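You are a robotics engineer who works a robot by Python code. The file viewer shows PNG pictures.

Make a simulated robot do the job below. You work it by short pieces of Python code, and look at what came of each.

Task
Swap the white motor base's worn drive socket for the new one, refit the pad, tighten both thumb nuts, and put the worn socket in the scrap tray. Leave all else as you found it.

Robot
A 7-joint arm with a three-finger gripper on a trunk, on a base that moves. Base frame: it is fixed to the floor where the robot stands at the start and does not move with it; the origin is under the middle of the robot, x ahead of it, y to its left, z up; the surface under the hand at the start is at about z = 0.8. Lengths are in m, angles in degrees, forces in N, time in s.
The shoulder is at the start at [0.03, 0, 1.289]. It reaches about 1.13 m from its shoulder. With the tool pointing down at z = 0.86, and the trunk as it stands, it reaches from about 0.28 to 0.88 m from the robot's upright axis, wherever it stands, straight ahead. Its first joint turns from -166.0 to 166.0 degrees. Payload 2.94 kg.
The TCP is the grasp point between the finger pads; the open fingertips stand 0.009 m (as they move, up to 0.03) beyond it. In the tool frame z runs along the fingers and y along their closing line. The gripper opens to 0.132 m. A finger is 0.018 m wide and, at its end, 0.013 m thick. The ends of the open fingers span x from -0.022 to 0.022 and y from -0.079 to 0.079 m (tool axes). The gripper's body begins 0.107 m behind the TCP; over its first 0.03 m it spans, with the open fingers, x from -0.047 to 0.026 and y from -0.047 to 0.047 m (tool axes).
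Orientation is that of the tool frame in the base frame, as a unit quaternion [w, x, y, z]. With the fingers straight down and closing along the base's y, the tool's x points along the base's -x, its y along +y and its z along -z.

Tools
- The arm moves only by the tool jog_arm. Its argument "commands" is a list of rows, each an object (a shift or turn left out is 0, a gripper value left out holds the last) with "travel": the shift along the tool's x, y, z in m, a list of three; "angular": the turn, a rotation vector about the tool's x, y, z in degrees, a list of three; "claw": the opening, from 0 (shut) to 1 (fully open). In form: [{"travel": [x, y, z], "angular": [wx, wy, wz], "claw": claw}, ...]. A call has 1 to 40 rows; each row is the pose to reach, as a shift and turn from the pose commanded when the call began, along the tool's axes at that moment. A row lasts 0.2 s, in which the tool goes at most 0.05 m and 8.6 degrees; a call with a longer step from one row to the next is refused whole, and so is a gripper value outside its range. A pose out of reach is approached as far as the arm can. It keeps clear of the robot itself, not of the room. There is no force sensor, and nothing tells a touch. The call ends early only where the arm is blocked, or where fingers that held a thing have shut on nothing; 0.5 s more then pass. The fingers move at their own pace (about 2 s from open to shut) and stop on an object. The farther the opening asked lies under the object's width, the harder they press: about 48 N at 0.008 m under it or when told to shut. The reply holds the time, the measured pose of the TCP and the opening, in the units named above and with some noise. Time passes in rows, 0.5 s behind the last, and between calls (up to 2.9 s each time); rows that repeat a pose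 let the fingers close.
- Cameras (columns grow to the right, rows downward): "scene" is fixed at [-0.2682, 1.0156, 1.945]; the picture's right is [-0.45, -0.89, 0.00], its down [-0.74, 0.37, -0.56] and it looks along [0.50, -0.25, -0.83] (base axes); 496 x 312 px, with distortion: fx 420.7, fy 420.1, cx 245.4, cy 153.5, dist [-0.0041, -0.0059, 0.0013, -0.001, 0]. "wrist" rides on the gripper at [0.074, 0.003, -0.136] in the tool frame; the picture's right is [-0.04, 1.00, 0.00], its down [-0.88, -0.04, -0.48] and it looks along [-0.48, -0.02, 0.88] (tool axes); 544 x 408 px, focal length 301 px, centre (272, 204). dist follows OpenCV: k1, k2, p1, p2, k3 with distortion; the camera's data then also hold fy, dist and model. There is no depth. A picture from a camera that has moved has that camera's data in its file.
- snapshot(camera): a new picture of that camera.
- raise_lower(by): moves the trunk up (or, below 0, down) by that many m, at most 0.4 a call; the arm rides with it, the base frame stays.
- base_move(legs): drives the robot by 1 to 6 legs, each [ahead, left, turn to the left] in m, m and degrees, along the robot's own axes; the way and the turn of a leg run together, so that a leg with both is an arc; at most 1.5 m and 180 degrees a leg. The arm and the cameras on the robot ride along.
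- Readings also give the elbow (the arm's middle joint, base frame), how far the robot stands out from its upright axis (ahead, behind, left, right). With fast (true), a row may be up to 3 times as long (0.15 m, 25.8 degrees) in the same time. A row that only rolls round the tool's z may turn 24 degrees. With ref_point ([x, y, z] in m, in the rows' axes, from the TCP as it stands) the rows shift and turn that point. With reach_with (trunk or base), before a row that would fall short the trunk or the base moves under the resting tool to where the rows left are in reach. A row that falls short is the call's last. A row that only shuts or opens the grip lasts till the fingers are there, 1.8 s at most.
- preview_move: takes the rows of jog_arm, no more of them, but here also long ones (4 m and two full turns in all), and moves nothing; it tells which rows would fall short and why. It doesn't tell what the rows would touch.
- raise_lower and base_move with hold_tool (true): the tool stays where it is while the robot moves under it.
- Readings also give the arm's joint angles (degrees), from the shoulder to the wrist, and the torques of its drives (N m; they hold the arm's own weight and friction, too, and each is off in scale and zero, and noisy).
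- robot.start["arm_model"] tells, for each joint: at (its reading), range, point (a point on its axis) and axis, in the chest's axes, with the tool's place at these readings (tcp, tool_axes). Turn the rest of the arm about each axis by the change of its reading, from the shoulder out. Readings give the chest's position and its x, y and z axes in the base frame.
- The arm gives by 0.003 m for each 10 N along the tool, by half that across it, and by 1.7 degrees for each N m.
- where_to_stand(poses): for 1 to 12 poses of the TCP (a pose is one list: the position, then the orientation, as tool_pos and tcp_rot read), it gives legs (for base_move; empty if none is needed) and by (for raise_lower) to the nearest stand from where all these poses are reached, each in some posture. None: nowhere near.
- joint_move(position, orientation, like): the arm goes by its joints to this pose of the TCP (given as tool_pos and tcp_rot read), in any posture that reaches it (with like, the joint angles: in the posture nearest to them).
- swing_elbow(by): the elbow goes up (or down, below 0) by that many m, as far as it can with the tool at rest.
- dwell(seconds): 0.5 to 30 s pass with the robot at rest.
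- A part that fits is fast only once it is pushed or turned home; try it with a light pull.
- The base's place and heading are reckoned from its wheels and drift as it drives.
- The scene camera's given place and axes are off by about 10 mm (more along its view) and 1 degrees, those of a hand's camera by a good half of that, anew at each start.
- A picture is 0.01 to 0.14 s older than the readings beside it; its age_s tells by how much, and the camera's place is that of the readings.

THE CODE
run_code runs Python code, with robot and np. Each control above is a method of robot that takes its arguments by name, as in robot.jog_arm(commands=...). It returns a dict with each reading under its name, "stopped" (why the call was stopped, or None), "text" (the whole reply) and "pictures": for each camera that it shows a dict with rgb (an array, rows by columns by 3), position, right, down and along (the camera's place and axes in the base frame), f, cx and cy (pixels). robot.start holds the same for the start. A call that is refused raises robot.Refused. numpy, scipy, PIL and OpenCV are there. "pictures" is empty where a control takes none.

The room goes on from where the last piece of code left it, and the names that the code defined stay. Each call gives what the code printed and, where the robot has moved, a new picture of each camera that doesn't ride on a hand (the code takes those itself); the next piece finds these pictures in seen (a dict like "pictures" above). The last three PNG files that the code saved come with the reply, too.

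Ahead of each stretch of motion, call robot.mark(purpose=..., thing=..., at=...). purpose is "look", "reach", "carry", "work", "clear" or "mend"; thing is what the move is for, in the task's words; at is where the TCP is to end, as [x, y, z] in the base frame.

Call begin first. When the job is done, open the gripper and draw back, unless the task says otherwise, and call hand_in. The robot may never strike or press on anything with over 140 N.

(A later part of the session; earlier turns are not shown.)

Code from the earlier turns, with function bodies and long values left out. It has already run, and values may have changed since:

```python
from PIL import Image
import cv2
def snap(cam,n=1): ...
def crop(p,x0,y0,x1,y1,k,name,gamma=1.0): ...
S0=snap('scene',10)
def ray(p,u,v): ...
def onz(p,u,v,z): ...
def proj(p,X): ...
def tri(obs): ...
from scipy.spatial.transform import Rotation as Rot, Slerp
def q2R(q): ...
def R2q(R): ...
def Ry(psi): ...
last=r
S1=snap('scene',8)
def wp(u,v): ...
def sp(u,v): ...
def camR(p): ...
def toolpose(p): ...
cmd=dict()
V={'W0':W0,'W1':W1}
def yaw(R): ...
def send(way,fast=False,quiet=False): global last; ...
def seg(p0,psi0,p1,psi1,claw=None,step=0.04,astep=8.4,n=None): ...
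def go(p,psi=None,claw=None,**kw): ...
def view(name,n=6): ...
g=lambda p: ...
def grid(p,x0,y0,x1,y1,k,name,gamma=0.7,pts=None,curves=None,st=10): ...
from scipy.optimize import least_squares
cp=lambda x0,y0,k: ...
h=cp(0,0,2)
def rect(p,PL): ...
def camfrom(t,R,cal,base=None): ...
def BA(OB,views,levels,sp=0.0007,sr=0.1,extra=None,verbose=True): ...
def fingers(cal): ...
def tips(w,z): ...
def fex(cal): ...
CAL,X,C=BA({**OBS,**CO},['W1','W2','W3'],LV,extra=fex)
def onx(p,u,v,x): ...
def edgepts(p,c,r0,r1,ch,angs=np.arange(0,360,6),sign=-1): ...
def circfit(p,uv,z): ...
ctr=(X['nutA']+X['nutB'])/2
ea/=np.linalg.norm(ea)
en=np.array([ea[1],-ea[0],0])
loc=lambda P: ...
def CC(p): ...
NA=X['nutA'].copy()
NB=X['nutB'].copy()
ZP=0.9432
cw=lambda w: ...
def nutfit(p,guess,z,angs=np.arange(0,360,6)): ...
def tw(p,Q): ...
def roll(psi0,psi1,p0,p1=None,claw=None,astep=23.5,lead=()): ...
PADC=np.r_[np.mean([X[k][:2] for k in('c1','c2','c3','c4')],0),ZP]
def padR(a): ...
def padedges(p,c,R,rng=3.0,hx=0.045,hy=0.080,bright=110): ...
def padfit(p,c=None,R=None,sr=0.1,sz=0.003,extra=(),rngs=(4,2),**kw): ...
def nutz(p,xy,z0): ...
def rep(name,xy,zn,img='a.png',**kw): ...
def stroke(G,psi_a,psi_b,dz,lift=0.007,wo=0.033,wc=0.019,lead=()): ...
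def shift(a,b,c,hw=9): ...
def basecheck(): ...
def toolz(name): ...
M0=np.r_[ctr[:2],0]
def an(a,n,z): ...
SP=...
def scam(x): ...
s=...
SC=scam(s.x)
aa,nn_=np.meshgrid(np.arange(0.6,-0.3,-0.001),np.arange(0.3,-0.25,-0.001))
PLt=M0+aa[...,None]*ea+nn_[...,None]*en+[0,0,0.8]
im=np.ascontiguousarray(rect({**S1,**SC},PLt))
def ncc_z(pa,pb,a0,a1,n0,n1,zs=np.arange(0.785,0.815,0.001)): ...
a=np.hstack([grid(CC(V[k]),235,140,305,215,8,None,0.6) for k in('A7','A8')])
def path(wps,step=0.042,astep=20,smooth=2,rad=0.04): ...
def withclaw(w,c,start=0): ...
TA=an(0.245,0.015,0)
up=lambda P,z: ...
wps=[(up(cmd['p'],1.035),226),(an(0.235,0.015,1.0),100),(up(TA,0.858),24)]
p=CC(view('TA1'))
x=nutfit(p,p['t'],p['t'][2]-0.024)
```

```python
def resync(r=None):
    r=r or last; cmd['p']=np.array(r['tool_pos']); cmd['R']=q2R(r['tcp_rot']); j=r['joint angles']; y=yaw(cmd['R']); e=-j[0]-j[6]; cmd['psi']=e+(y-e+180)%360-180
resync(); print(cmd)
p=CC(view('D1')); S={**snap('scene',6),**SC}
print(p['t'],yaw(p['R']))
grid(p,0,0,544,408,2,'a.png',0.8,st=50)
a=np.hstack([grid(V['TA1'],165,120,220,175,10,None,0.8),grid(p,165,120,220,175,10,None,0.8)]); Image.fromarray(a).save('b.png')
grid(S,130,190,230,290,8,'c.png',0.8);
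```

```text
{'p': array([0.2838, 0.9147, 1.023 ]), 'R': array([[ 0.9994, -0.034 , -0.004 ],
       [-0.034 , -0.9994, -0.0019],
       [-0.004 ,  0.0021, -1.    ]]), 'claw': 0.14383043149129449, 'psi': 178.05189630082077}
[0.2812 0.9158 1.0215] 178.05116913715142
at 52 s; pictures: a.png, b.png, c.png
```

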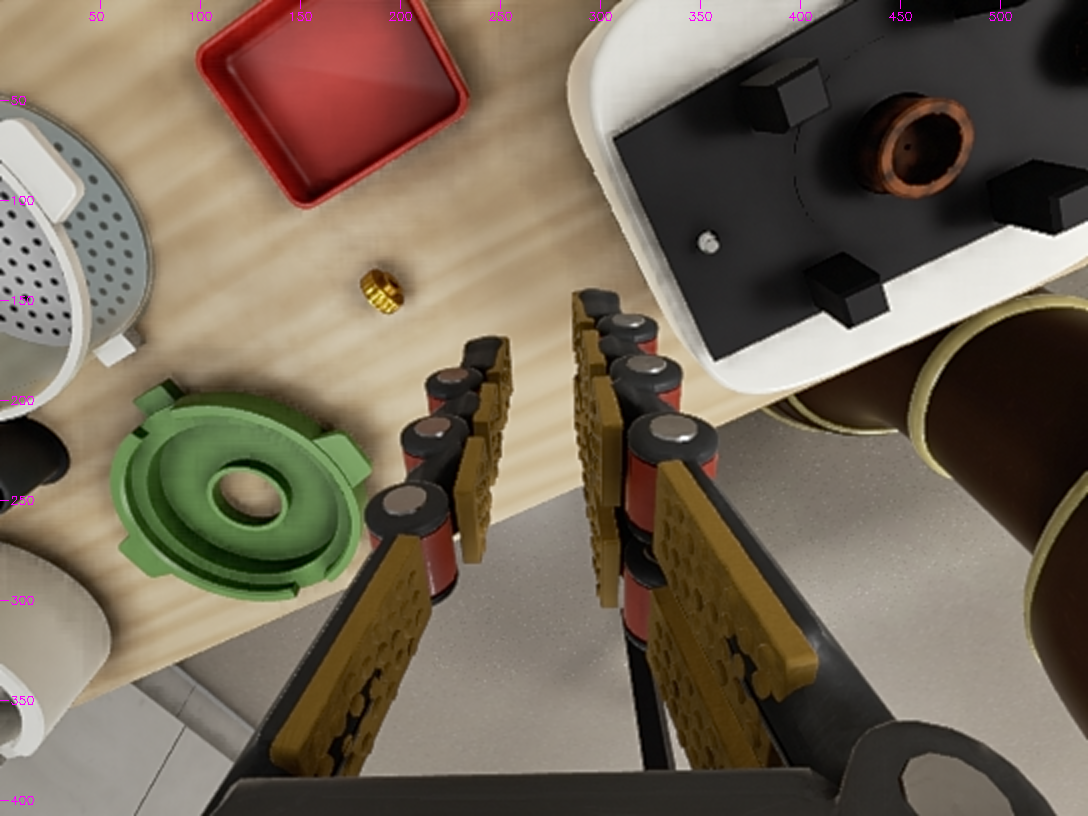

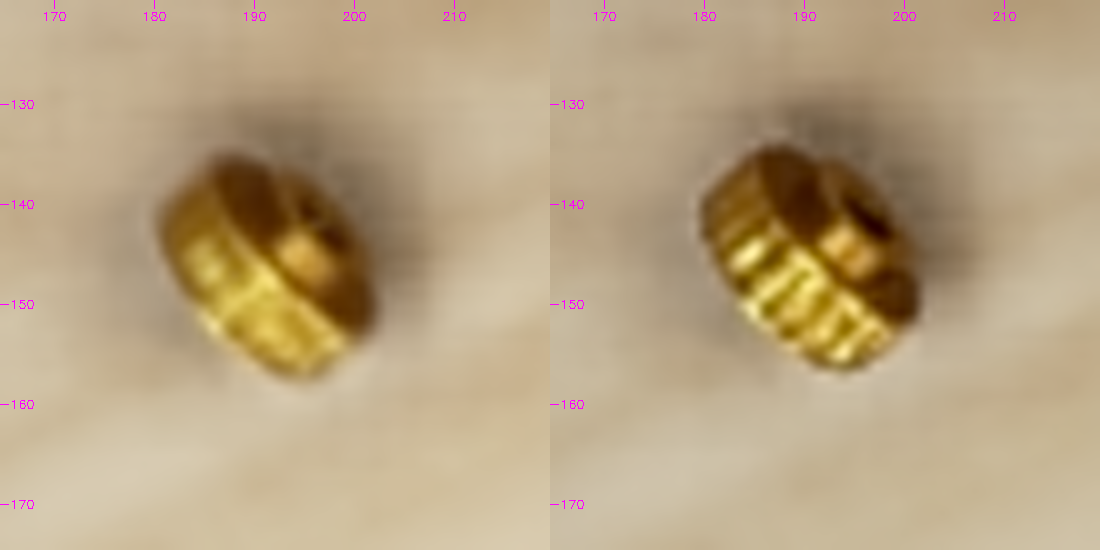

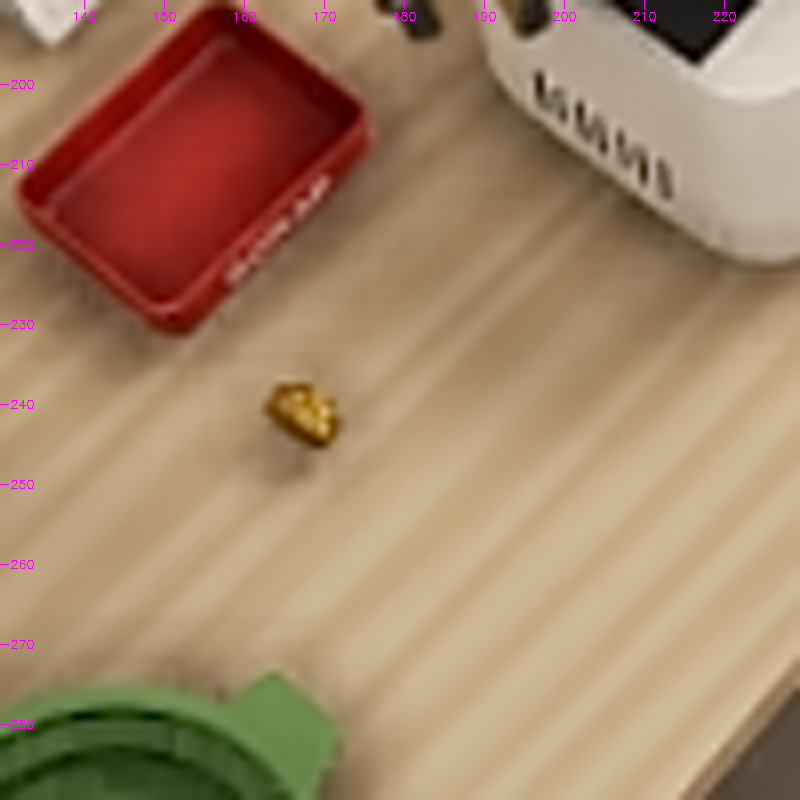

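```python
def circ(c,ax,r,n=40):
    ax=np.array(ax,float);ax/=np.linalg.norm(ax); u=np.cross(ax,[0.3,0.5,0.81]);u/=np.linalg.norm(u);v=np.cross(ax,u);t=np.linspace(0,2*np.pi,n,endpoint=False)[:,None]
    return np.array(c)+r*(np.cos(t)*u+np.sin(t)*v)
def nutcurves(c,ax): # c: middle of disc, ax toward hub
    ax=np.array(ax,float); return [circ(c-0.005*ax,ax,0.0138),circ(c+0.005*ax,ax,0.0138),circ(c+0.009*ax,ax,0.007),circ(c+0.009*ax,ax,0.003,16)]
cc=cp(165,120,10)
sil=np.array([cc(u-550,v) for u,v in[(778,143),(757,150),(725,178),(700,210),(700,240),(715,275),(745,315),(785,352),(820,368),(845,370),(865,362),(895,338),(917,315),(921,295),(800,149),(818,160)]])
def sdist(poly,pts):
    H=cv2.convexHull(poly.astype(np.float32),returnPoints=False)[:,0]; H=poly[H]; E=np.roll(H,-1,0)-H; N=np.c_[E[:,1],-E[:,0]]; N/=np.linalg.norm(N,axis=1)[:,None]; N*=np.sign(((H-H.mean(0))*N).sum(1))[:,None]
    return np.array([((q-H)*N).sum(1).max() for q in pts])
def f(x):
    c=np.r_[x[:2],0.815];ax=np.array([np.cos(x[2]),np.sin(x[2]),0]);cv=nutcurves(c,ax)
    return np.r_[sdist(proj(p,np.vstack(cv[:2])),sil),proj(p,c+0.009*ax)[0]-cc(865-550,208)]
s=least_squares(f,np.r_[onz(p,189.5,146,0.815)[:2],np.radians(-55)],x_scale=[1e-3,1e-3,0.1],diff_step=1e-5); print(s.x,np.degrees(s.x[2]),s.fun.round(1))
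NC=np.r_[s.x[:2],0.815];NAX=np.array([np.cos(s.x[2]),np.sin(s.x[2]),0]); print(loc(NC))
a=np.hstack([grid(p,165,120,220,175,10,None,0.8,curves=[proj(p,c) for c in nutcurves(NC,NAX)]),grid(S,155,229,180,254,22,None,0.8,curves=[proj(S,c) for c in nutcurves(NC,NAX)])]); Image.fromarray(a).save('b.png')
print(tri([(p,)+tuple(proj(p,NC)[0]),(S,167.3,241.3)]))
c,R,i=padfit(p);print(i); d=c-PADC
grid(p,335,100,375,140,16,'a.png',0.6,curves=[proj(p,circ(up(NA,z)+d,[0,0,1],0.003)) for z in(ZP,ZP+0.005)]);
```

```text
[ 0.2557  1.0125 -0.9662] -55.36074401612062 [-0.7 -0.9 -0.8 -1.1 -0.4 -0.1  0.1  0.1 -0.3 -0.9 -0.8 -0.7 -0.9 -0.6
 -0.4 -0.4  0.   0.2]
[ 228.3   21.2 -142.4]
(array([0.2553, 1.0127, 0.8139]), [0.0002, 0.0002])
{'d': array([-0.5 ,  1.09,  0.94]), 'rot': array([-0.01, -0.  ,  0.12]), 'sd': array([0.07, 0.09, 0.21]), 'n': 87, 'rms': 0.07}
at 52 s; pictures: b.png, a.png
```

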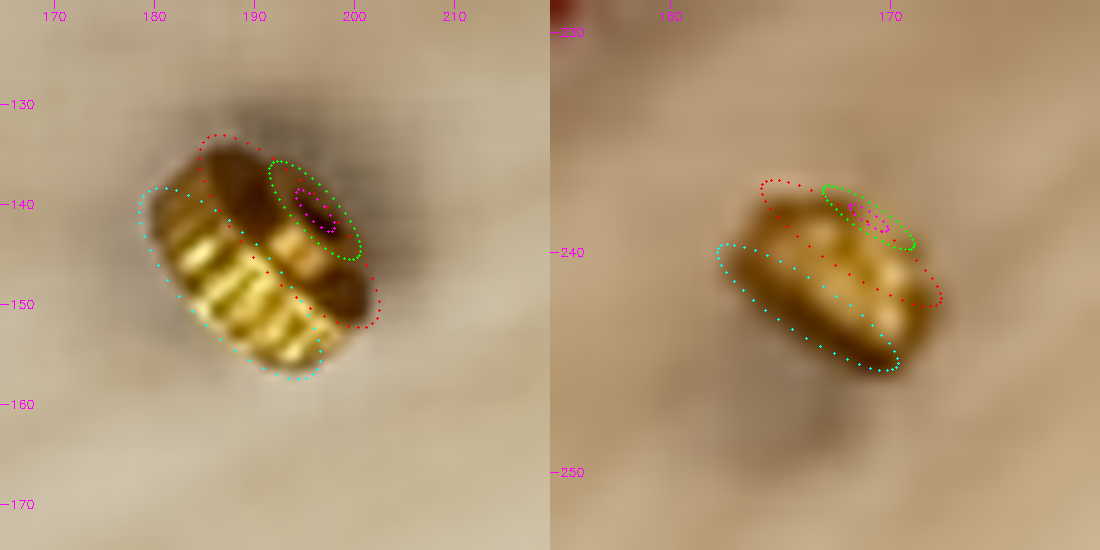

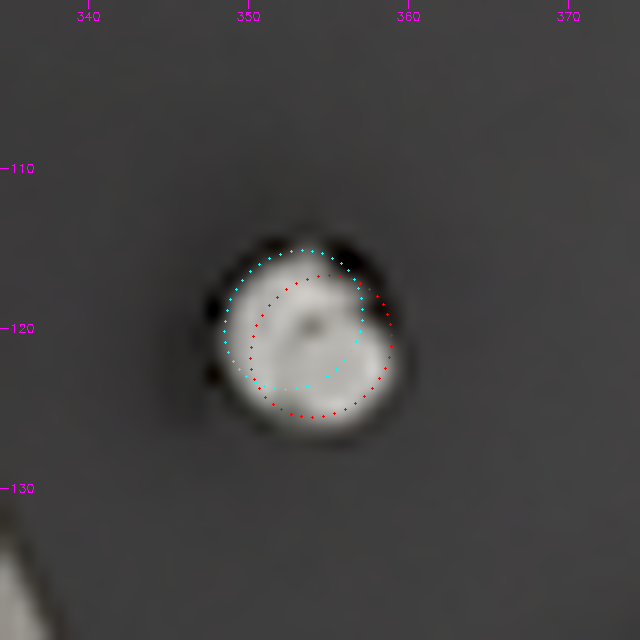

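```python
NC=np.array([0.2556,1.0122,0.815])
P1=up(NC+0.019*NAX,0.851)
robot.mark(purpose='mend',thing='thumb nut',at=list(P1+0.018*NAX))
send(withclaw(path([(up(P1,0.90),35),(P1,35)],astep=17,step=0.036),cw(0.06)),fast=True)
p=CC(view('D2')); print(p['t'])
grid(p,170,80,380,260,5,'a.png',0.8,proj(p,tw(p,tips(last['gripper_width'],0.0275))),curves=[proj(p,c) for c in nutcurves(NC,NAX)]);
grid(p,0,0,544,408,2,'b.png',0.8,st=50);
print(ncc_z(p,CC(V['D1']),0.13,0.26,-0.07,-0.02),ncc_z(p,CC(V['A8']),0.15,0.26,-0.07,-0.02))
```

```text
t 55.4 pos [0.2675 0.9967 0.8507] err mm [ 1.1  0.1 -0.3] rot err [ 0.07 -0.22 -0.09] w 0.0597 psi 35.0
   j [-68.1, 51.7, 29.3, 60.3, -0.3, 38.2, 33.1] tq [-1.12, -39.0, -21.84, -12.13, -0.2, -0.08, -0.15]
[0.2661 0.9966 0.8521]
(np.float64(0.795), np.float64(0.059), np.float64(-0.018)) (np.float64(0.791), np.float64(0.489), np.float64(-0.316))
at 55 s; pictures: scene, a.png, b.png
```

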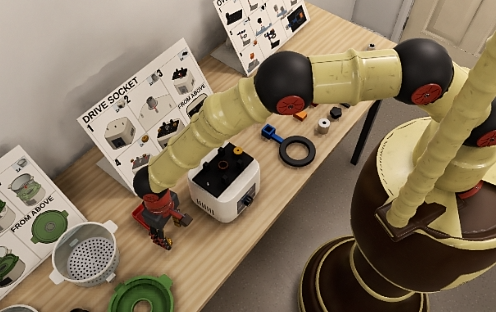

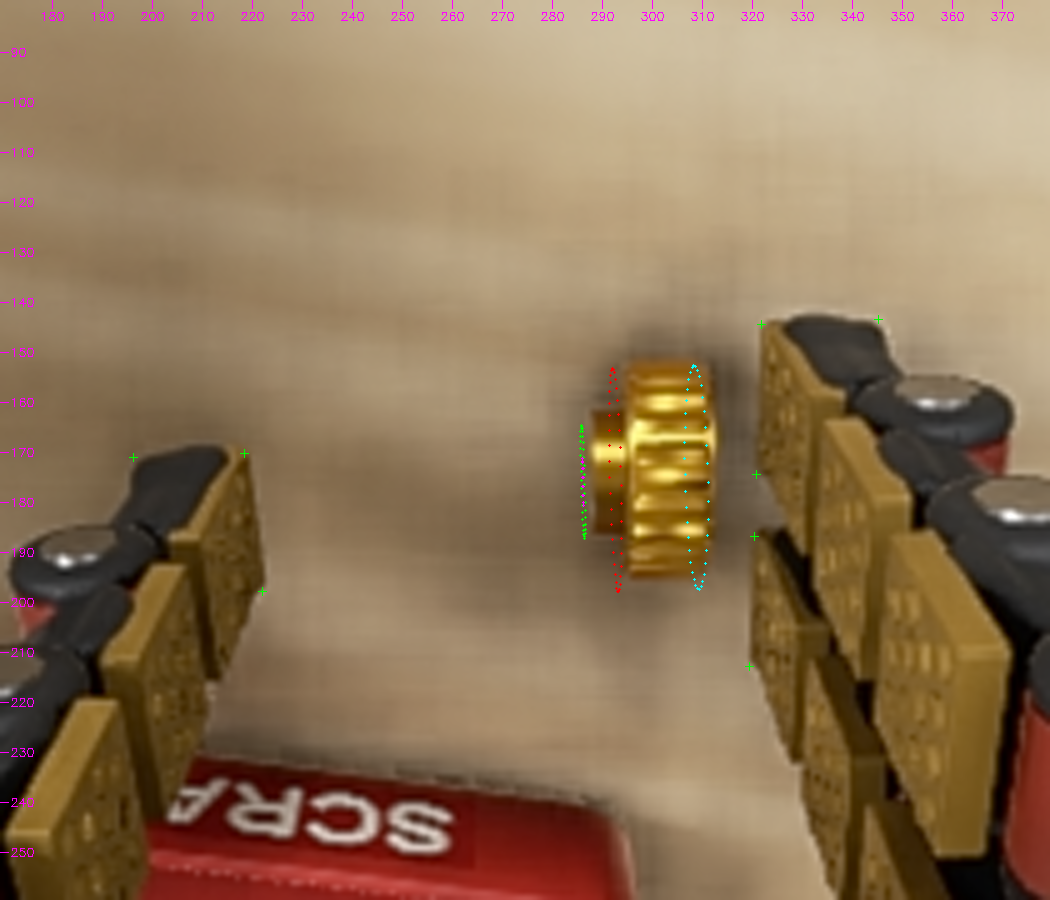

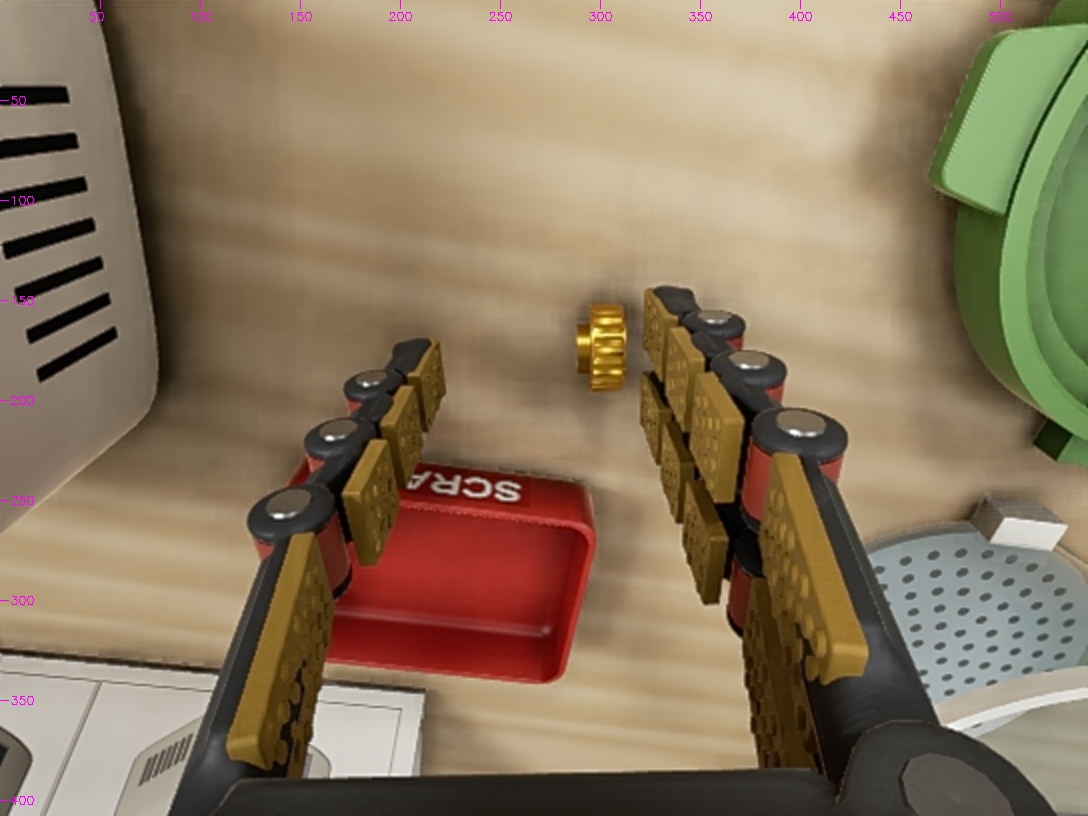

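```python
def fixed(k):
    q=CC(V[k]); c,R,i=padfit(q); d=c-PADC-[0,0,0.001]; q['position']=q['position']-d; q['t']=q['t']-d; return q
zs=np.arange(0.78,0.82,0.001)
for k in('A8','A4','A3','A1','D1'):
    q=fixed(k); print(k,ncc_z(p,q,0.15,0.26,-0.065,-0.01,zs),ncc_z(p,q,0.13,0.16,-0.06,0.05,zs),ncc_z(p,q,0.265,0.29,0.08,0.2,zs))
for k in('W1','W3'):
    q=C[k]; print(k,ncc_z(p,q,0.13,0.17,-0.065,-0.01,zs),ncc_z(p,q,-0.05,0.06,0.14,0.19,zs))
print('nut',tri([(p,303,173.3),(fixed('D1'),)+tuple(proj(CC(V['D1']),[0.2557,1.0125,0.815])[0])]))
print('tray corner',tri([(p,)+h(590,537),(fixed('D1'),)+h(306,207)]),tri([(p,)+h(560,678),(fixed('D1'),)+h(199,60)]))
print('card corner',tri([(p,)+h(426,690),(C['W2'],)+h(1000,16),(S,410/3-.33,587/3-.33)]))
```

```text
numpy/lib/_function_base_impl.py:3065: RuntimeWarning: invalid value encountered in divide
  c /= stddev[:, None]
numpy/lib/_function_base_impl.py:3066: RuntimeWarning: invalid value encountered in divide
  c /= stddev[None, :]
Traceback (most recent call last):
  File "code30", line 6, in <module>
    q=fixed(k); print(k,ncc_z(p,q,0.15,0.26,-0.065,-0.01,zs),ncc_z(p,q,0.13,0.16,-0.06,0.05,zs),ncc_z(p,q,0.265,0.29,0.08,0.2,zs))
                                                                                                ~~~~~^^^^^^^^^^^^^^^^^^^^^^^^^^^^
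  File "code24", line 26, in ncc_z
    o=np.array(o); return round(zs[np.nanargmax(o)],4),round(np.nanmax(o),3),round(np.nanmin(o),3)
                                   ~~~~~~~~~~~~^^^
ValueError: All-NaN slice encountered
at 55 s; pictures: none, as the robot has not moved
```

```python
import warnings; warnings.simplefilter('ignore')
def nz(*a):
    try: return tuple(float(x) for x in ncc_z(*a))
    except Exception: return None
for k in('A8','A4','A3','A1','D1'):
    q=fixed(k); print(k,nz(p,q,0.15,0.26,-0.065,-0.01,zs),nz(p,q,0.13,0.16,-0.06,0.05,zs),nz(p,q,0.265,0.29,0.08,0.2,zs))
for k in('W1','W3'):
    q=C[k]; print(k,nz(p,q,0.13,0.17,-0.065,-0.01,zs),nz(p,q,-0.05,0.06,0.14,0.19,zs))
print('nut',tri([(p,303,173.3),(fixed('D1'),)+tuple(proj(CC(V['D1']),[0.2557,1.0125,0.815])[0])]))
print('tray corner',tri([(p,)+h(590,537),(fixed('D1'),)+h(306,207)]),tri([(p,)+h(560,678),(fixed('D1'),)+h(199,60)]))
print('card corner',tri([(p,)+h(426,690),(C['W2'],)+h(1000,16),(S,410/3-.33,587/3-.33)]))
```

```text
A8 (0.803, 0.519, -0.137) (0.797, 0.415, -0.257) None
A4 (0.807, 0.527, -0.243) (0.8, 0.34, -0.279) None
A3 (0.808, 0.181, 0.051) (0.78, -0.002, -0.156) (0.8, 0.026, -0.204)
A1 (0.802, 0.06, -0.005) (0.794, 0.555, -0.021) None
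D1 (0.806, 0.101, -0.031) (0.802, 0.376, -0.152) (0.8, 0.238, -0.143)
W1 (0.789, 0.474, -0.283) (0.817, 0.099, -0.075)
W3 (0.81, 0.507, -0.413) (0.817, 0.21, -0.097)
nut (array([0.2549, 1.0134, 0.8106]), [0.0006, 0.0006])
tray corner (array([0.3078, 1.0399, 0.8306]), [0.0026, 0.0026]) (array([0.3779, 1.0747, 0.8251]), [0.0018, 0.0018])
card corner (array([0.4448, 1.0447, 0.8026]), [0.0011, 0.0016, 0.0015])
at 55 s; pictures: none, as the robot has not moved
```

```python
P2=up(P1,0.8472)
send([(P2+d*NAX,Ry(35),None) for d in(0.002,0.006,0.010,0.0135,0.017)])
p=CC(view('D3')); print(p['t'])
grid(p,170,80,380,260,5,'a.png',0.8);
```

```text
t 56.7 pos [0.2774 0.9835 0.8456] err mm [ 1.3  0.9 -1.6] rot err [ 0.07 -0.22 -0.09] w 0.0597 psi 35.0
   j [-67.0, 50.9, 30.2, 61.5, -0.2, 36.9, 31.9] tq [-1.36, -37.95, -22.0, -12.29, -0.21, 0.08, -0.12]
[0.2761 0.9838 0.8444]
at 57 s; pictures: scene, a.png
```

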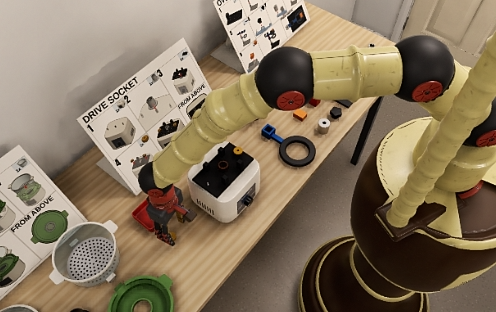

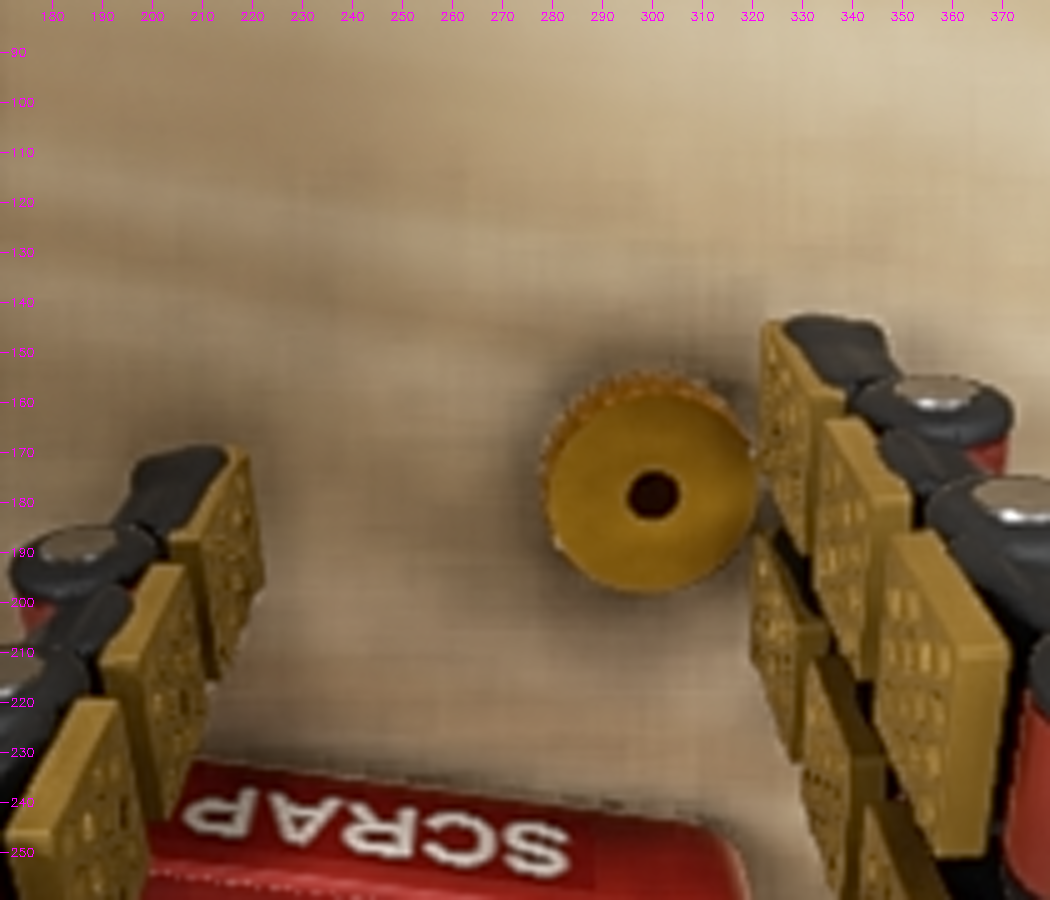

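```python
for z in(0.812,0.814,0.816): print(z,nutfit(p,onz(p,300,178.5,z),z))
TA=up(onz(p,300.2,178.6,0.814),0.814); print(TA,loc(TA))
robot.mark(purpose='reach',thing='thumb nut',at=[NB[0],NB[1],0.981])
w=path([(an(0.19,0.02,1.04),0),(up(NB,1.04),-110),(up(NB,0.997),-118)],astep=15,step=0.04,rad=0.06)
send(withclaw(w,cw(0.034),2),fast=True)
p=rep('B1',NB,NB[2]); print(p['t'],nutfit(p,NB,NB[2]))
```

```text
0.812 (array([0.266, 0.999, 0.003]), 0.06, array([0.2654, 0.9978, 0.0138]), 0.74)
0.814 (array([0.2653, 0.9983, 0.003 ]), 0.06, array([0.2648, 0.9972, 0.0136]), 0.73)
0.816 (array([0.2647, 0.9977, 0.0029]), 0.06, array([0.2642, 0.9966, 0.0135]), 0.72)
[0.2653 0.9983 0.814 ] [ 211.4   24.2 -143.4]
t 60.6 pos [0.3559 0.7365 0.9972] err mm [-0.8  0.7  0.2] rot err [-0.08 -0.31  0.1 ] w 0.0338 psi -118.0
   j [-48.0, 15.9, 38.8, 93.8, -0.3, 31.1, 165.9] tq [-1.19, -27.68, -19.38, -10.46, -0.24, -0.07, -0.17]
B1 {'d': array([ 0.32, -0.63, -0.5 ]), 'rot': array([-0.  ,  0.01,  0.29]), 'sd': array([0.08, 0.07, 0.11]), 'n': 97, 'rms': 0.06} tool [0.3541 0.7364 0.9969] raw [0.3544 0.7358 0.9964] nut [0.3567 0.7357 0.9567]
   hole px [274.294  173.2105]
[0.3544 0.7358 0.9964] (array([0.3573, 0.7356, 0.0028]), 0.08, array([0.3571, 0.7359, 0.0131]), 0.33)
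at 61 s; pictures: scene, a.png
```

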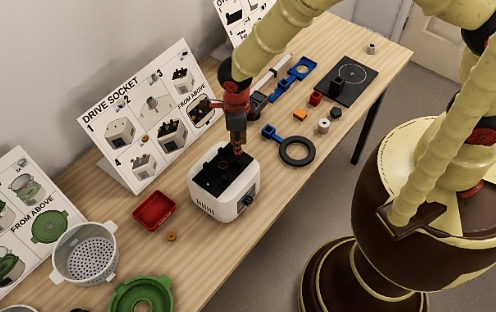

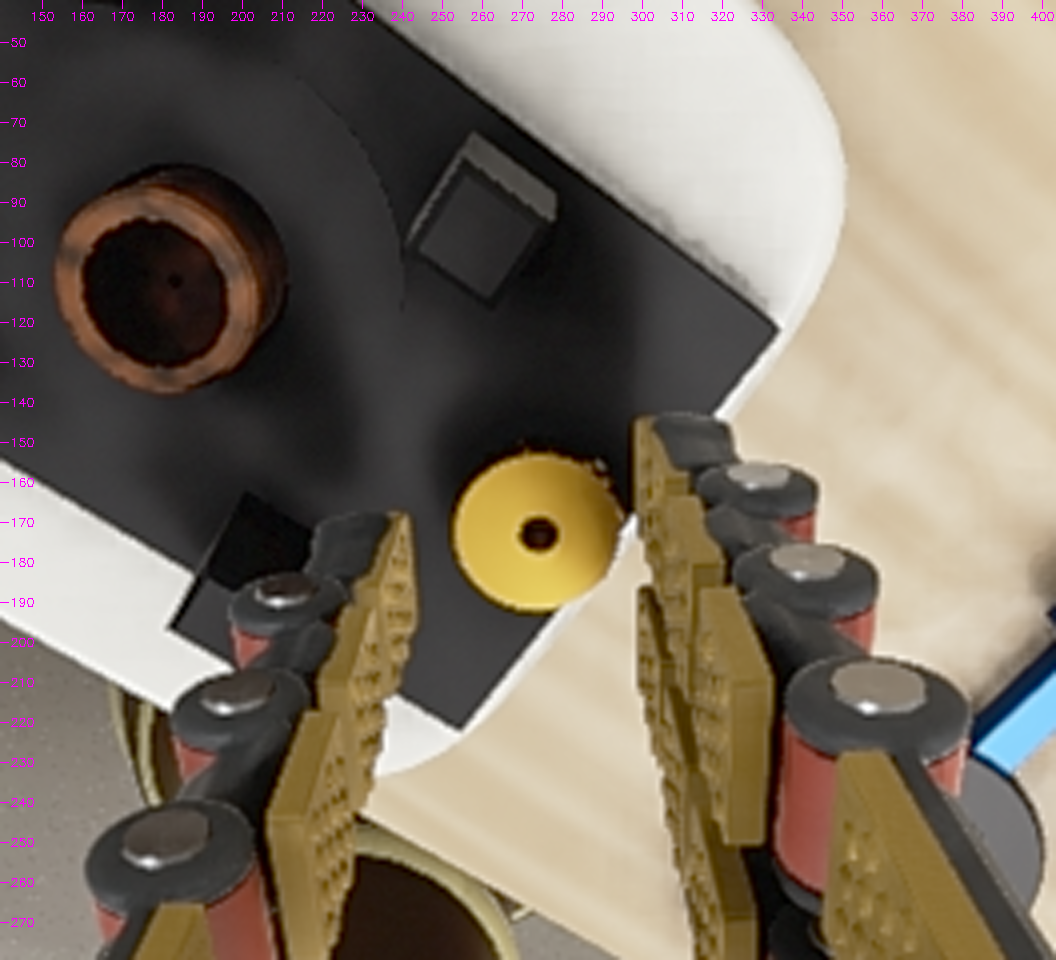

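```python
for k in('D2','D3','B1'): print(np.round(Rot.from_matrix(CC(V[k])['R']@V[k]['cmd']['R'].T).as_rotvec(degrees=True),2))
cmd['R']=Rot.from_rotvec(np.radians([0,-0.2,0])).as_matrix()@cmd['R']
cmd['p']=cmd['p']+[-0.0021,0.0005,0]
GB=up(NB,0.9803)
send([(up(NB,0.990),Ry(-118),None),(GB,Ry(-118),None),(GB,Ry(-118),cw(0.019))])
p,t=toolz('B2')
robot.mark(purpose='work',thing='thumb nut',at=list(GB+[0,0,0.001]))
send(roll(-118,216,GB,GB+[0,0,0.0015],lead=(8,24)))
p,t=toolz('B3'); grid(p,140,40,404,280,4,'a.png',0.6); S=basecheck()
```

```text
[ 0.02 -0.13 -0.09]
[ 0.06 -0.1   0.04]
[-0.03 -0.21  0.07]
t 62.7 pos [0.3579 0.7336 0.9808] err mm [ 1.2 -2.2  0.5] rot err [-0.16  0.04  0.01] w 0.0257 psi -118.0
   j [-47.7, 17.7, 39.4, 92.9, 0.0, 29.9, 165.4] tq [0.29, -27.49, -20.22, -11.81, -0.6, -0.14, -0.1]
B2 {'d': array([ 0.3 , -0.54,  0.25]), 'rot': array([-0.01,  0.01,  0.29]), 'sd': array([0.09, 0.08, 0.1 ]), 'n': 93, 'rms': 0.08} tool [0.3554 0.7353 0.9796] raw [0.3557 0.7348 0.9798] cmd [0.3567 0.7358 0.9803] hole px [271.5357 184.0856]
t 66.7 pos [0.3571 0.7344 0.9799] err mm [ 0.4 -1.4 -1.9] rot err [0.04 0.25 0.11] w 0.0257 psi 216.0
   j [-47.6, 17.7, 39.4, 92.8, 0.5, 30.1, -169.3] tq [1.06, -27.11, -20.42, -11.62, -0.82, -0.16, -0.03]
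B3 {'d': array([ 1.64, -1.04,  1.43]), 'rot': array([-0.82,  0.16,  0.63]), 'sd': array([0.1 , 0.08, 0.15]), 'n': 140, 'rms': 0.13} tool [0.3546 0.736  0.9793] raw [0.3562 0.735  0.9807] cmd [0.3567 0.7358 0.9818] hole px [271.4854 184.7208]
vent (array([0.13, 0.12]), 0.978); dial (array([ 0.08, -0.03]), 0.975); cornerfront (array([0.07, 0.11]), 0.997); cornerB (array([-0.01, -0.03]), 0.996); tray (array([-3.36, -1.01]), 0.922);
at 67 s; pictures: scene, a.png
```

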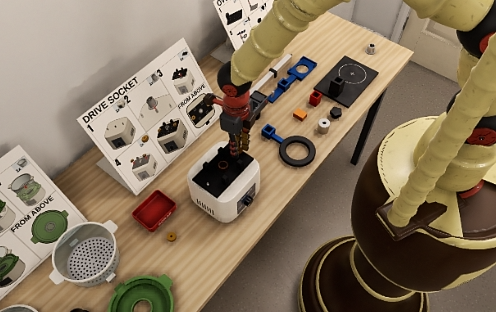

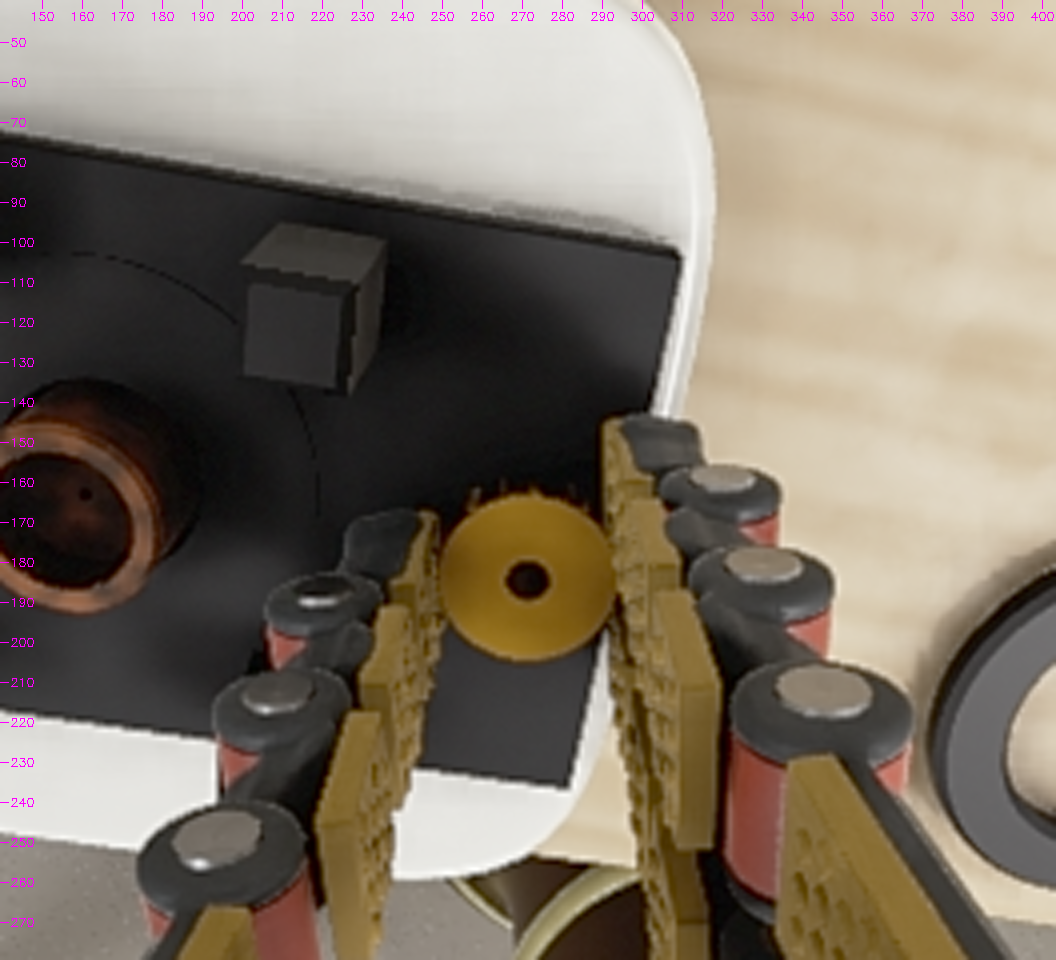

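```python
cmd['p']=cmd['p']+[0.0004,-0.0004,0]
for k,(z,dz,pa,wc) in enumerate([(0.9812,0.0015,-118,0.021),(0.9814,0.0015,-118,0.022),(0.9814,0.0035,-80,0.022)]):
    r=stroke(up(NB,z),pa,216,dz,wc=wc)
    p,t=toolz('B%d'%(k+4))
    if r['stopped']: break
grid(p,140,40,404,280,4,'a.png',0.6);
```

```text
t 72.1 pos [0.3583 0.7368 0.9812] err mm [1.6 1.  0. ] rot err [ 0.16 -0.04 -0.15] w 0.0326 psi -118.0
   j [-47.8, 17.7, 39.0, 93.2, 0.1, 29.8, 165.5] tq [-1.24, -27.61, -19.25, -10.08, -0.28, 0.03, -0.17]
t 76.3 pos [0.3584 0.7366 0.9816] err mm [ 1.7  0.8 -1.1] rot err [ 0.25 -0.04  0.  ] w 0.0257 psi 216.0
   j [-47.7, 17.5, 39.1, 93.2, 0.1, 29.8, -168.6] tq [-2.74, -26.67, -18.8, -8.97, -0.31, 0.7, -0.13]
B4 {'d': array([ 1.29, -1.55,  0.84]), 'rot': array([-0.76,  0.01,  1.4 ]), 'sd': array([0.07, 0.07, 0.13]), 'n': 150, 'rms': 0.15} tool [0.3563 0.737  0.9811] raw [0.3576 0.7355 0.9819] cmd [0.3567 0.7358 0.9827] hole px [271.4667 185.9711]
t 81.0 pos [0.3591 0.7349 0.9809] err mm [ 2.4 -0.9 -0.5] rot err [-0.08  0.35 -0.15] w 0.0326 psi -118.0
   j [-47.6, 17.9, 38.9, 93.1, 0.5, 30.1, 164.9] tq [-1.21, -27.94, -19.23, -9.96, -0.31, -0.03, -0.2]
t 85.5 pos [0.3588 0.7352 0.9822] err mm [ 2.1 -0.6 -0.7] rot err [ 0.11  0.04 -0.11] w 0.0257 psi 216.0
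   j [-47.7, 17.3, 39.4, 93.0, 0.1, 29.9, -168.7] tq [-2.55, -27.17, -18.97, -9.57, -0.02, 0.39, -0.1]
B5 {'d': array([ 2.18, -1.06,  1.  ]), 'rot': array([-0.65,  0.19,  0.44]), 'sd': array([0.06, 0.08, 0.13]), 'n': 154, 'rms': 0.15} tool [0.3555 0.736  0.9811] raw [0.3577 0.7349 0.9821] cmd [0.3567 0.7358 0.9829] hole px [270.6853 186.1214]
t 89.6 pos [0.359  0.7356 0.9817] err mm [ 2.3 -0.2  0.3] rot err [-0.01  0.16 -0.27] w 0.0329 psi -80.0
   j [-47.5, 17.7, 39.2, 92.9, 0.3, 30.1, 127.3] tq [-1.69, -27.77, -18.76, -10.32, -0.35, -0.03, -0.2]
t 93.3 pos [0.3575 0.736  0.983 ] err mm [ 0.8  0.2 -1.9] rot err [0.04 0.25 0.11] w 0.0256 psi 216.0
   j [-47.6, 17.4, 39.4, 92.9, 0.4, 30.2, -169.1] tq [-0.86, -31.84, -23.43, -13.85, -0.24, -0.39, -0.07]
B6 {'d': array([ 0.63, -1.47,  1.54]), 'rot': array([-0.69,  0.05,  1.71]), 'sd': array([0.08, 0.08, 0.14]), 'n': 146, 'rms': 0.15} tool [0.3562 0.7364 0.9812] raw [0.3569 0.7349 0.9828] cmd [0.3567 0.7358 0.9849] hole px [270.948  185.4887]
at 93 s; pictures: scene, a.png
```

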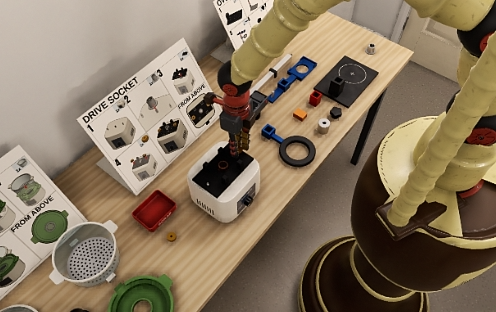

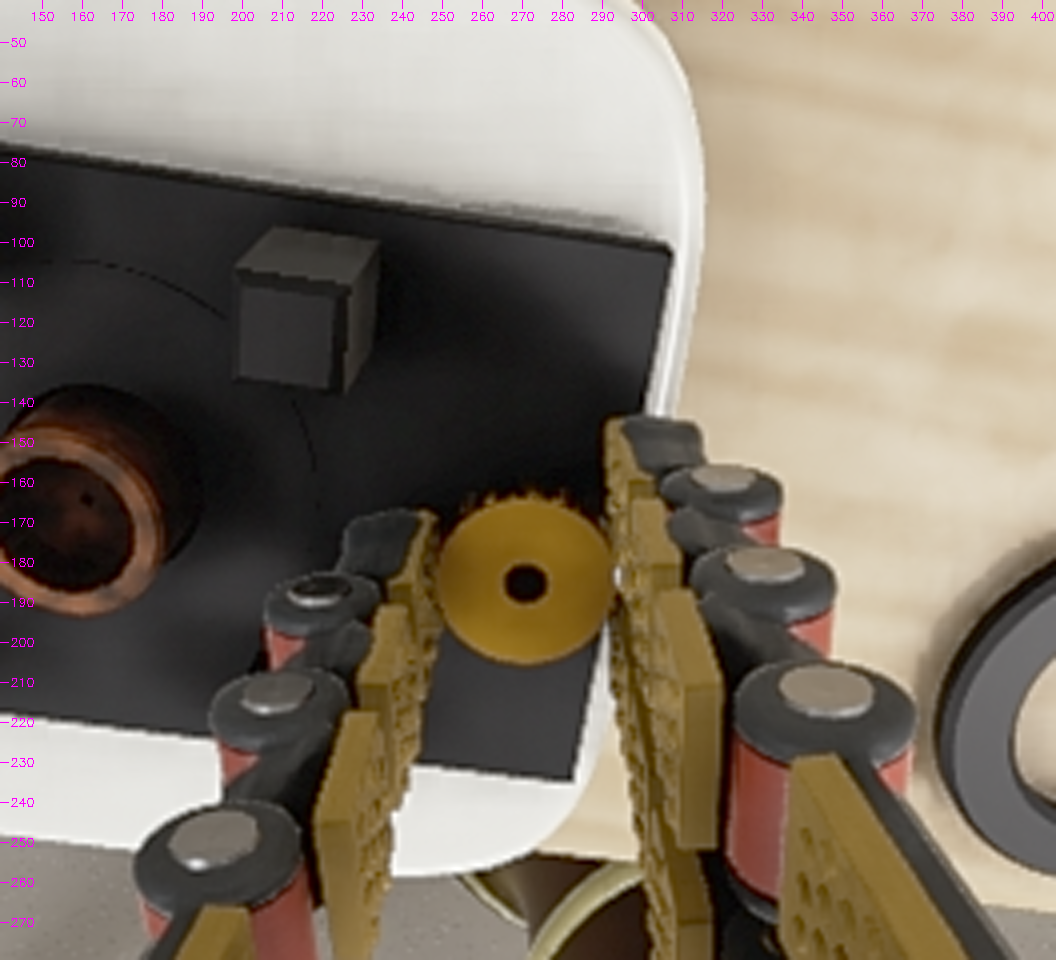

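```python
r=stroke(up(NB,0.9808),-100,216,0.0045,wc=0.023)
p,t=toolz('B7'); grid(p,140,40,404,280,4,'a.png',0.6)
a=np.hstack([grid(CC(V[k]),235,140,305,215,8,None,0.6) for k in('B6','B7')]); Image.fromarray(a).save('b.png')
```

```text
t 97.6 pos [0.3588 0.7338 0.9803] err mm [ 2.1 -2.  -0.5] rot err [-0.28  0.51  0.02] w 0.0327 psi -100.0
   j [-47.5, 18.0, 39.1, 92.8, 0.5, 30.3, 146.8] tq [-0.81, -27.91, -19.54, -10.76, -0.27, -0.01, -0.14]
t 101.8 pos [0.3584 0.7362 0.9844] err mm [ 1.7  0.4 -0.9] rot err [ 0.07  0.14 -0.11] w 0.0257 psi 216.0
   j [-47.6, 17.2, 39.2, 93.0, 0.3, 30.4, -168.9] tq [-0.74, -28.1, -19.66, -10.52, -0.19, 0.03, -0.08]
B7 {'d': array([ 2.83, -1.71,  1.49]), 'rot': array([-0.97,  0.11,  0.47]), 'sd': array([0.12, 0.08, 0.19]), 'n': 146, 'rms': 0.15} tool [0.3554 0.7361 0.9839] raw [0.3583 0.7344 0.9854] cmd [0.3567 0.7358 0.9853] hole px [270.4718 186.4806]
at 102 s; pictures: scene, a.png, b.png
```

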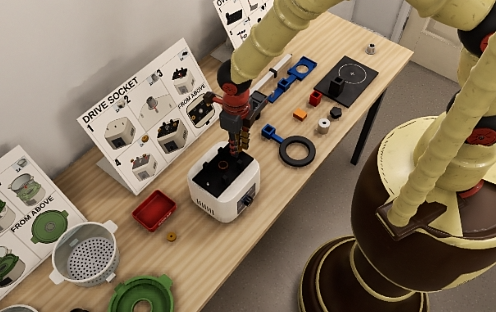

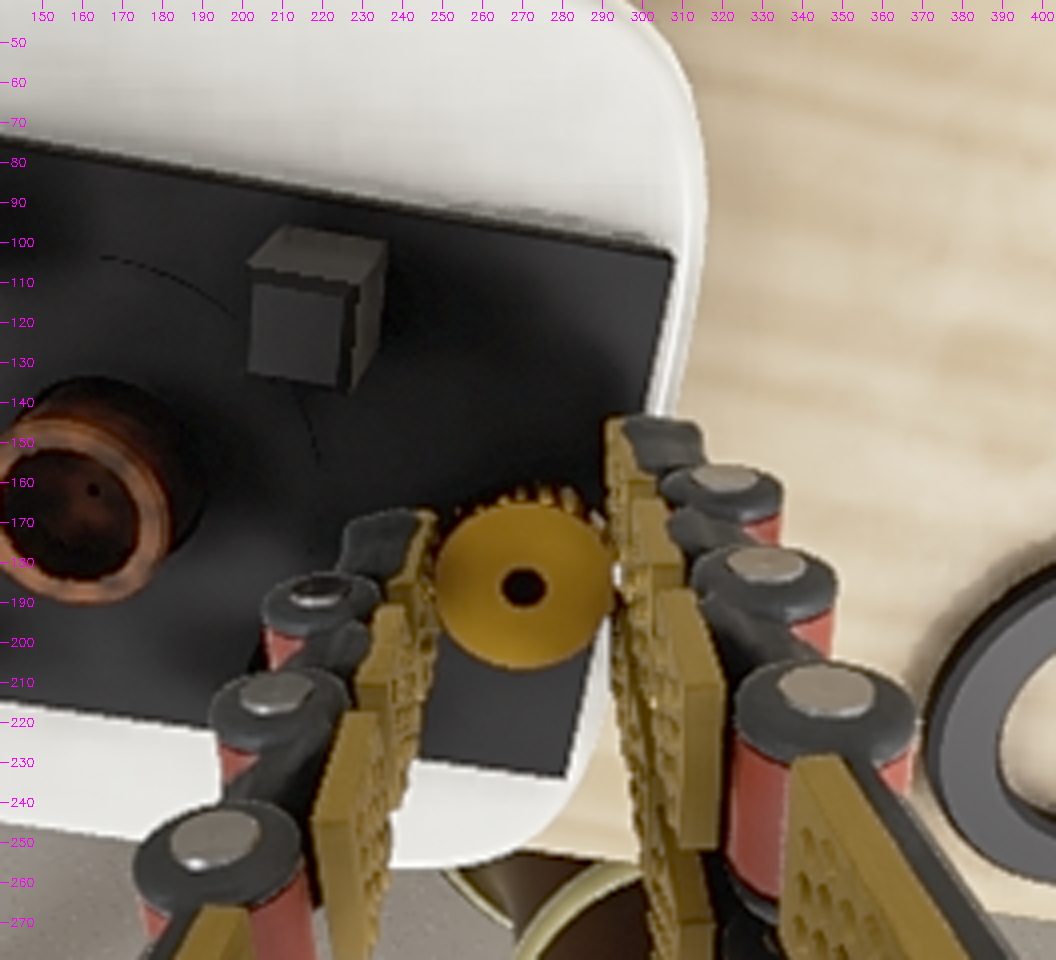

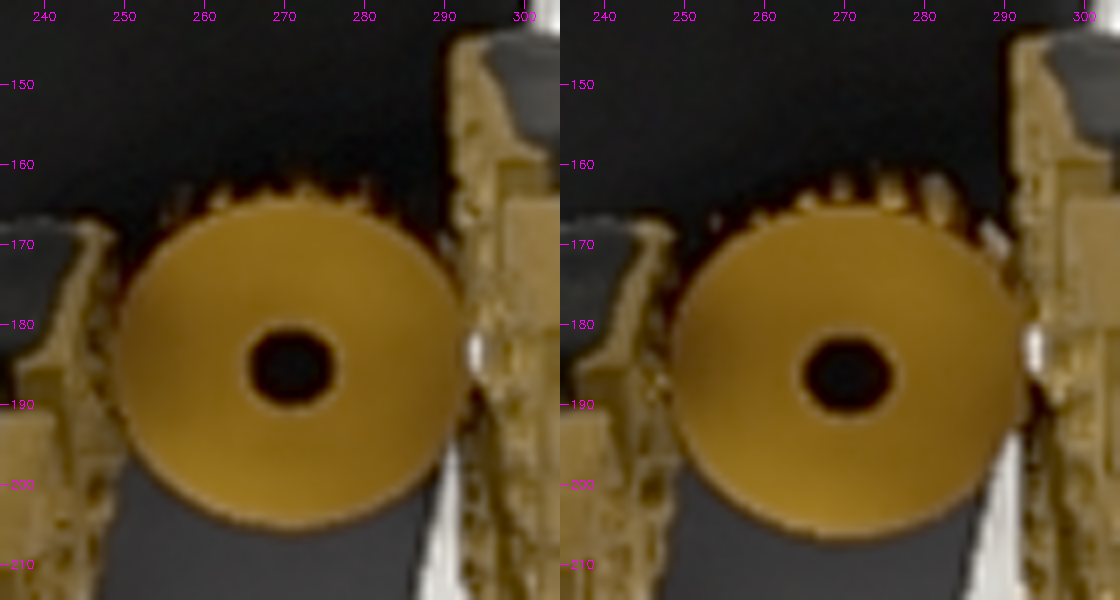

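```python
def holepx(p,dz=0.02):
    x=nutfit(p,p['t'],p['t'][2]-dz)[0]; return proj(p,[x[0],x[1],p['t'][2]-dz])[0]
TBp=an(-0.158,-0.03,0.814)
robot.mark(purpose='carry',thing='thumb nut',at=list(up(TBp,0.834)))
r=send([(up(NB,0.992),Ry(216),None),(up(NB,1.008),Ry(216),None)])
p=CC(view('B8')); hp=holepx(p); print(hp)
if not r['stopped'] and np.abs(hp-[270.5,186.5]).max()<0.7:
    w=path([(up(TBp,1.012),165),(up(TBp,0.845),114)],astep=8.4,step=0.03,rad=0.03)+[(up(TBp,0.838),Ry(114),None),(up(TBp,0.8335),Ry(114),None)]
    send(w); p=CC(view('B9')); print(holepx(p),p['t'])
grid(p,0,0,544,408,2,'a.png',0.8,st=50);
```

```text
t 102.7 pos [0.358  0.737  1.0083] err mm [1.3 1.2 0.3] rot err [ 0.04  0.25 -0.11] w 0.0257 psi 216.0
   j [-47.6, 15.2, 38.1, 93.8, 0.3, 32.8, -168.9] tq [-0.79, -26.99, -20.1, -11.46, -0.24, 0.11, -0.2]
[270.3475 186.54  ]
t 106.8 pos [0.3697 0.6388 0.8327] err mm [ 2.5 -0.3 -0.8] rot err [-0.03  0.16 -0.17] w 0.0257 psi 114.0
   j [-38.6, 27.9, 48.6, 90.8, 0.5, 12.5, -76.0] tq [-2.31, -26.59, -14.81, -4.37, -0.28, 0.41, -0.07]
[270.4706 186.695 ] [0.3668 0.6402 0.8337]
at 107 s; pictures: scene, a.png
```

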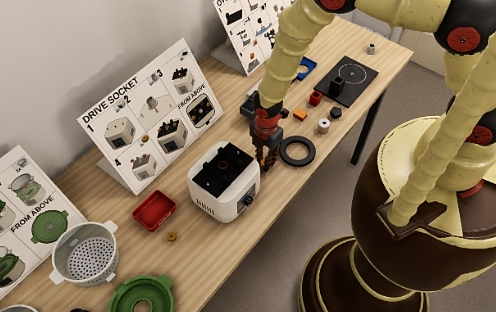

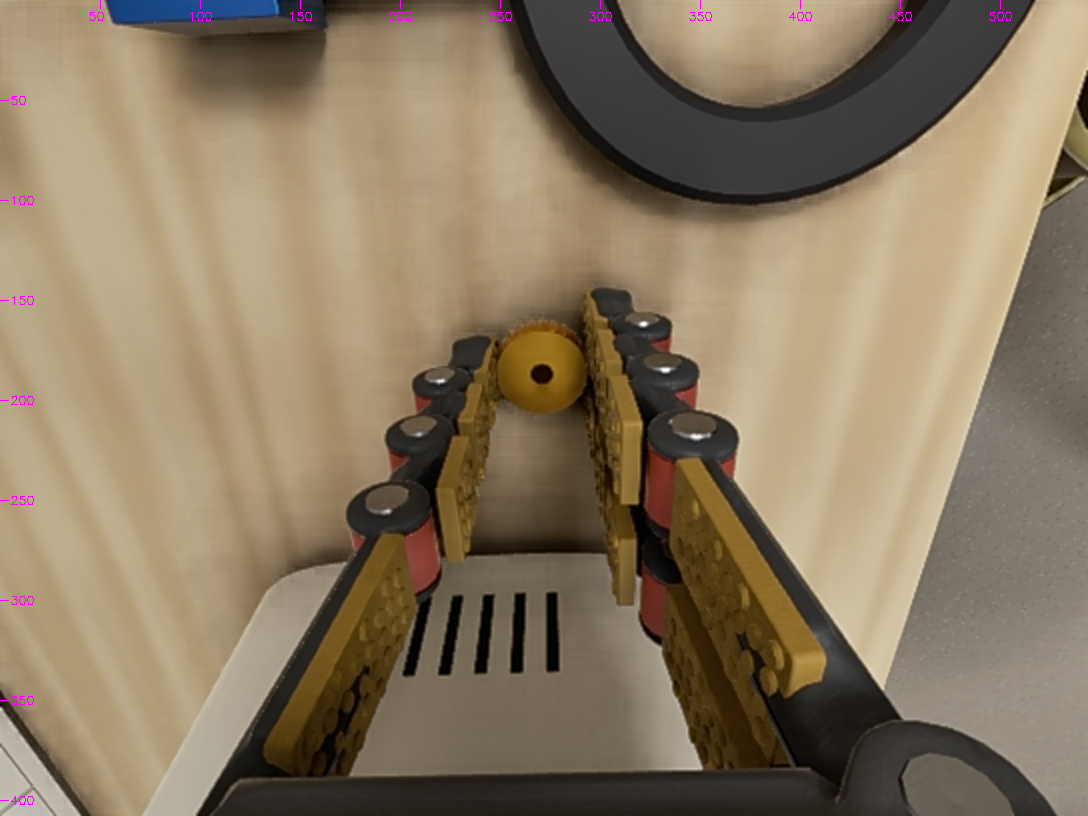

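```python
robot.mark(purpose='clear',thing='thumb nut',at=list(up(TBp,0.87)))
send([(cmd['p'],Ry(114),cw(0.038)),(up(TBp,0.845),Ry(114),None),(up(TBp,0.87),Ry(114),None)])
p=CC(view('B10')); x=nutfit(p,TBp,0.814); print(x,p['t']); TB0=up(x[0],0.814)
grid(p,170,80,380,260,4,'b.png',0.8)
robot.mark(purpose='reach',thing='pad',at=list(up(PADC,0.961)))
w=path([(up(TBp,1.015),114),(up(PADC,1.01),114.3),(up(PADC,0.985),114.3)],astep=8.4,step=0.04,rad=0.04)
send(withclaw(w,cw(0.102)))
p=CC(view('P1')); c,R,i=padfit(p); print(c,i,p['t'])
grid(p,0,0,544,408,2,'a.png',0.7,proj(p,tw(p,tips(last['gripper_width'],0.0195))),st=50);
```

```text
t 108.7 pos [0.3684 0.6394 0.8705] err mm [1.2 0.3 0.5] rot err [-0.03  0.16 -0.17] w 0.0381 psi 114.0
   j [-38.8, 23.3, 47.4, 93.9, 0.4, 15.1, -75.7] tq [-1.38, -26.38, -17.39, -6.64, -0.28, 0.12, -0.18]
(array([0.3659, 0.6367, 0.003 ]), 0.09, array([0.3662, 0.6359, 0.0133]), 0.5) [0.365  0.6377 0.8711]
t 111.0 pos [0.329  0.795  0.9842] err mm [-0.6 -0.7 -0.8] rot err [-0.19  0.12 -0.22] w 0.1018 psi 114.3
   j [-54.0, 20.5, 37.6, 89.1, 0.1, 32.7, -60.6] tq [-1.3, -29.02, -19.51, -10.75, -0.2, 0.12, -0.17]
[0.3295 0.7942 0.9446] {'d': array([-0.09, -1.42,  1.44]), 'rot': array([-0.04, -0.79,  0.25]), 'sd': array([0.05, 0.03, 0.09]), 'n': 201, 'rms': 0.12} [0.3292 0.7945 0.9843]
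at 111 s; pictures: scene, b.png, a.png
```

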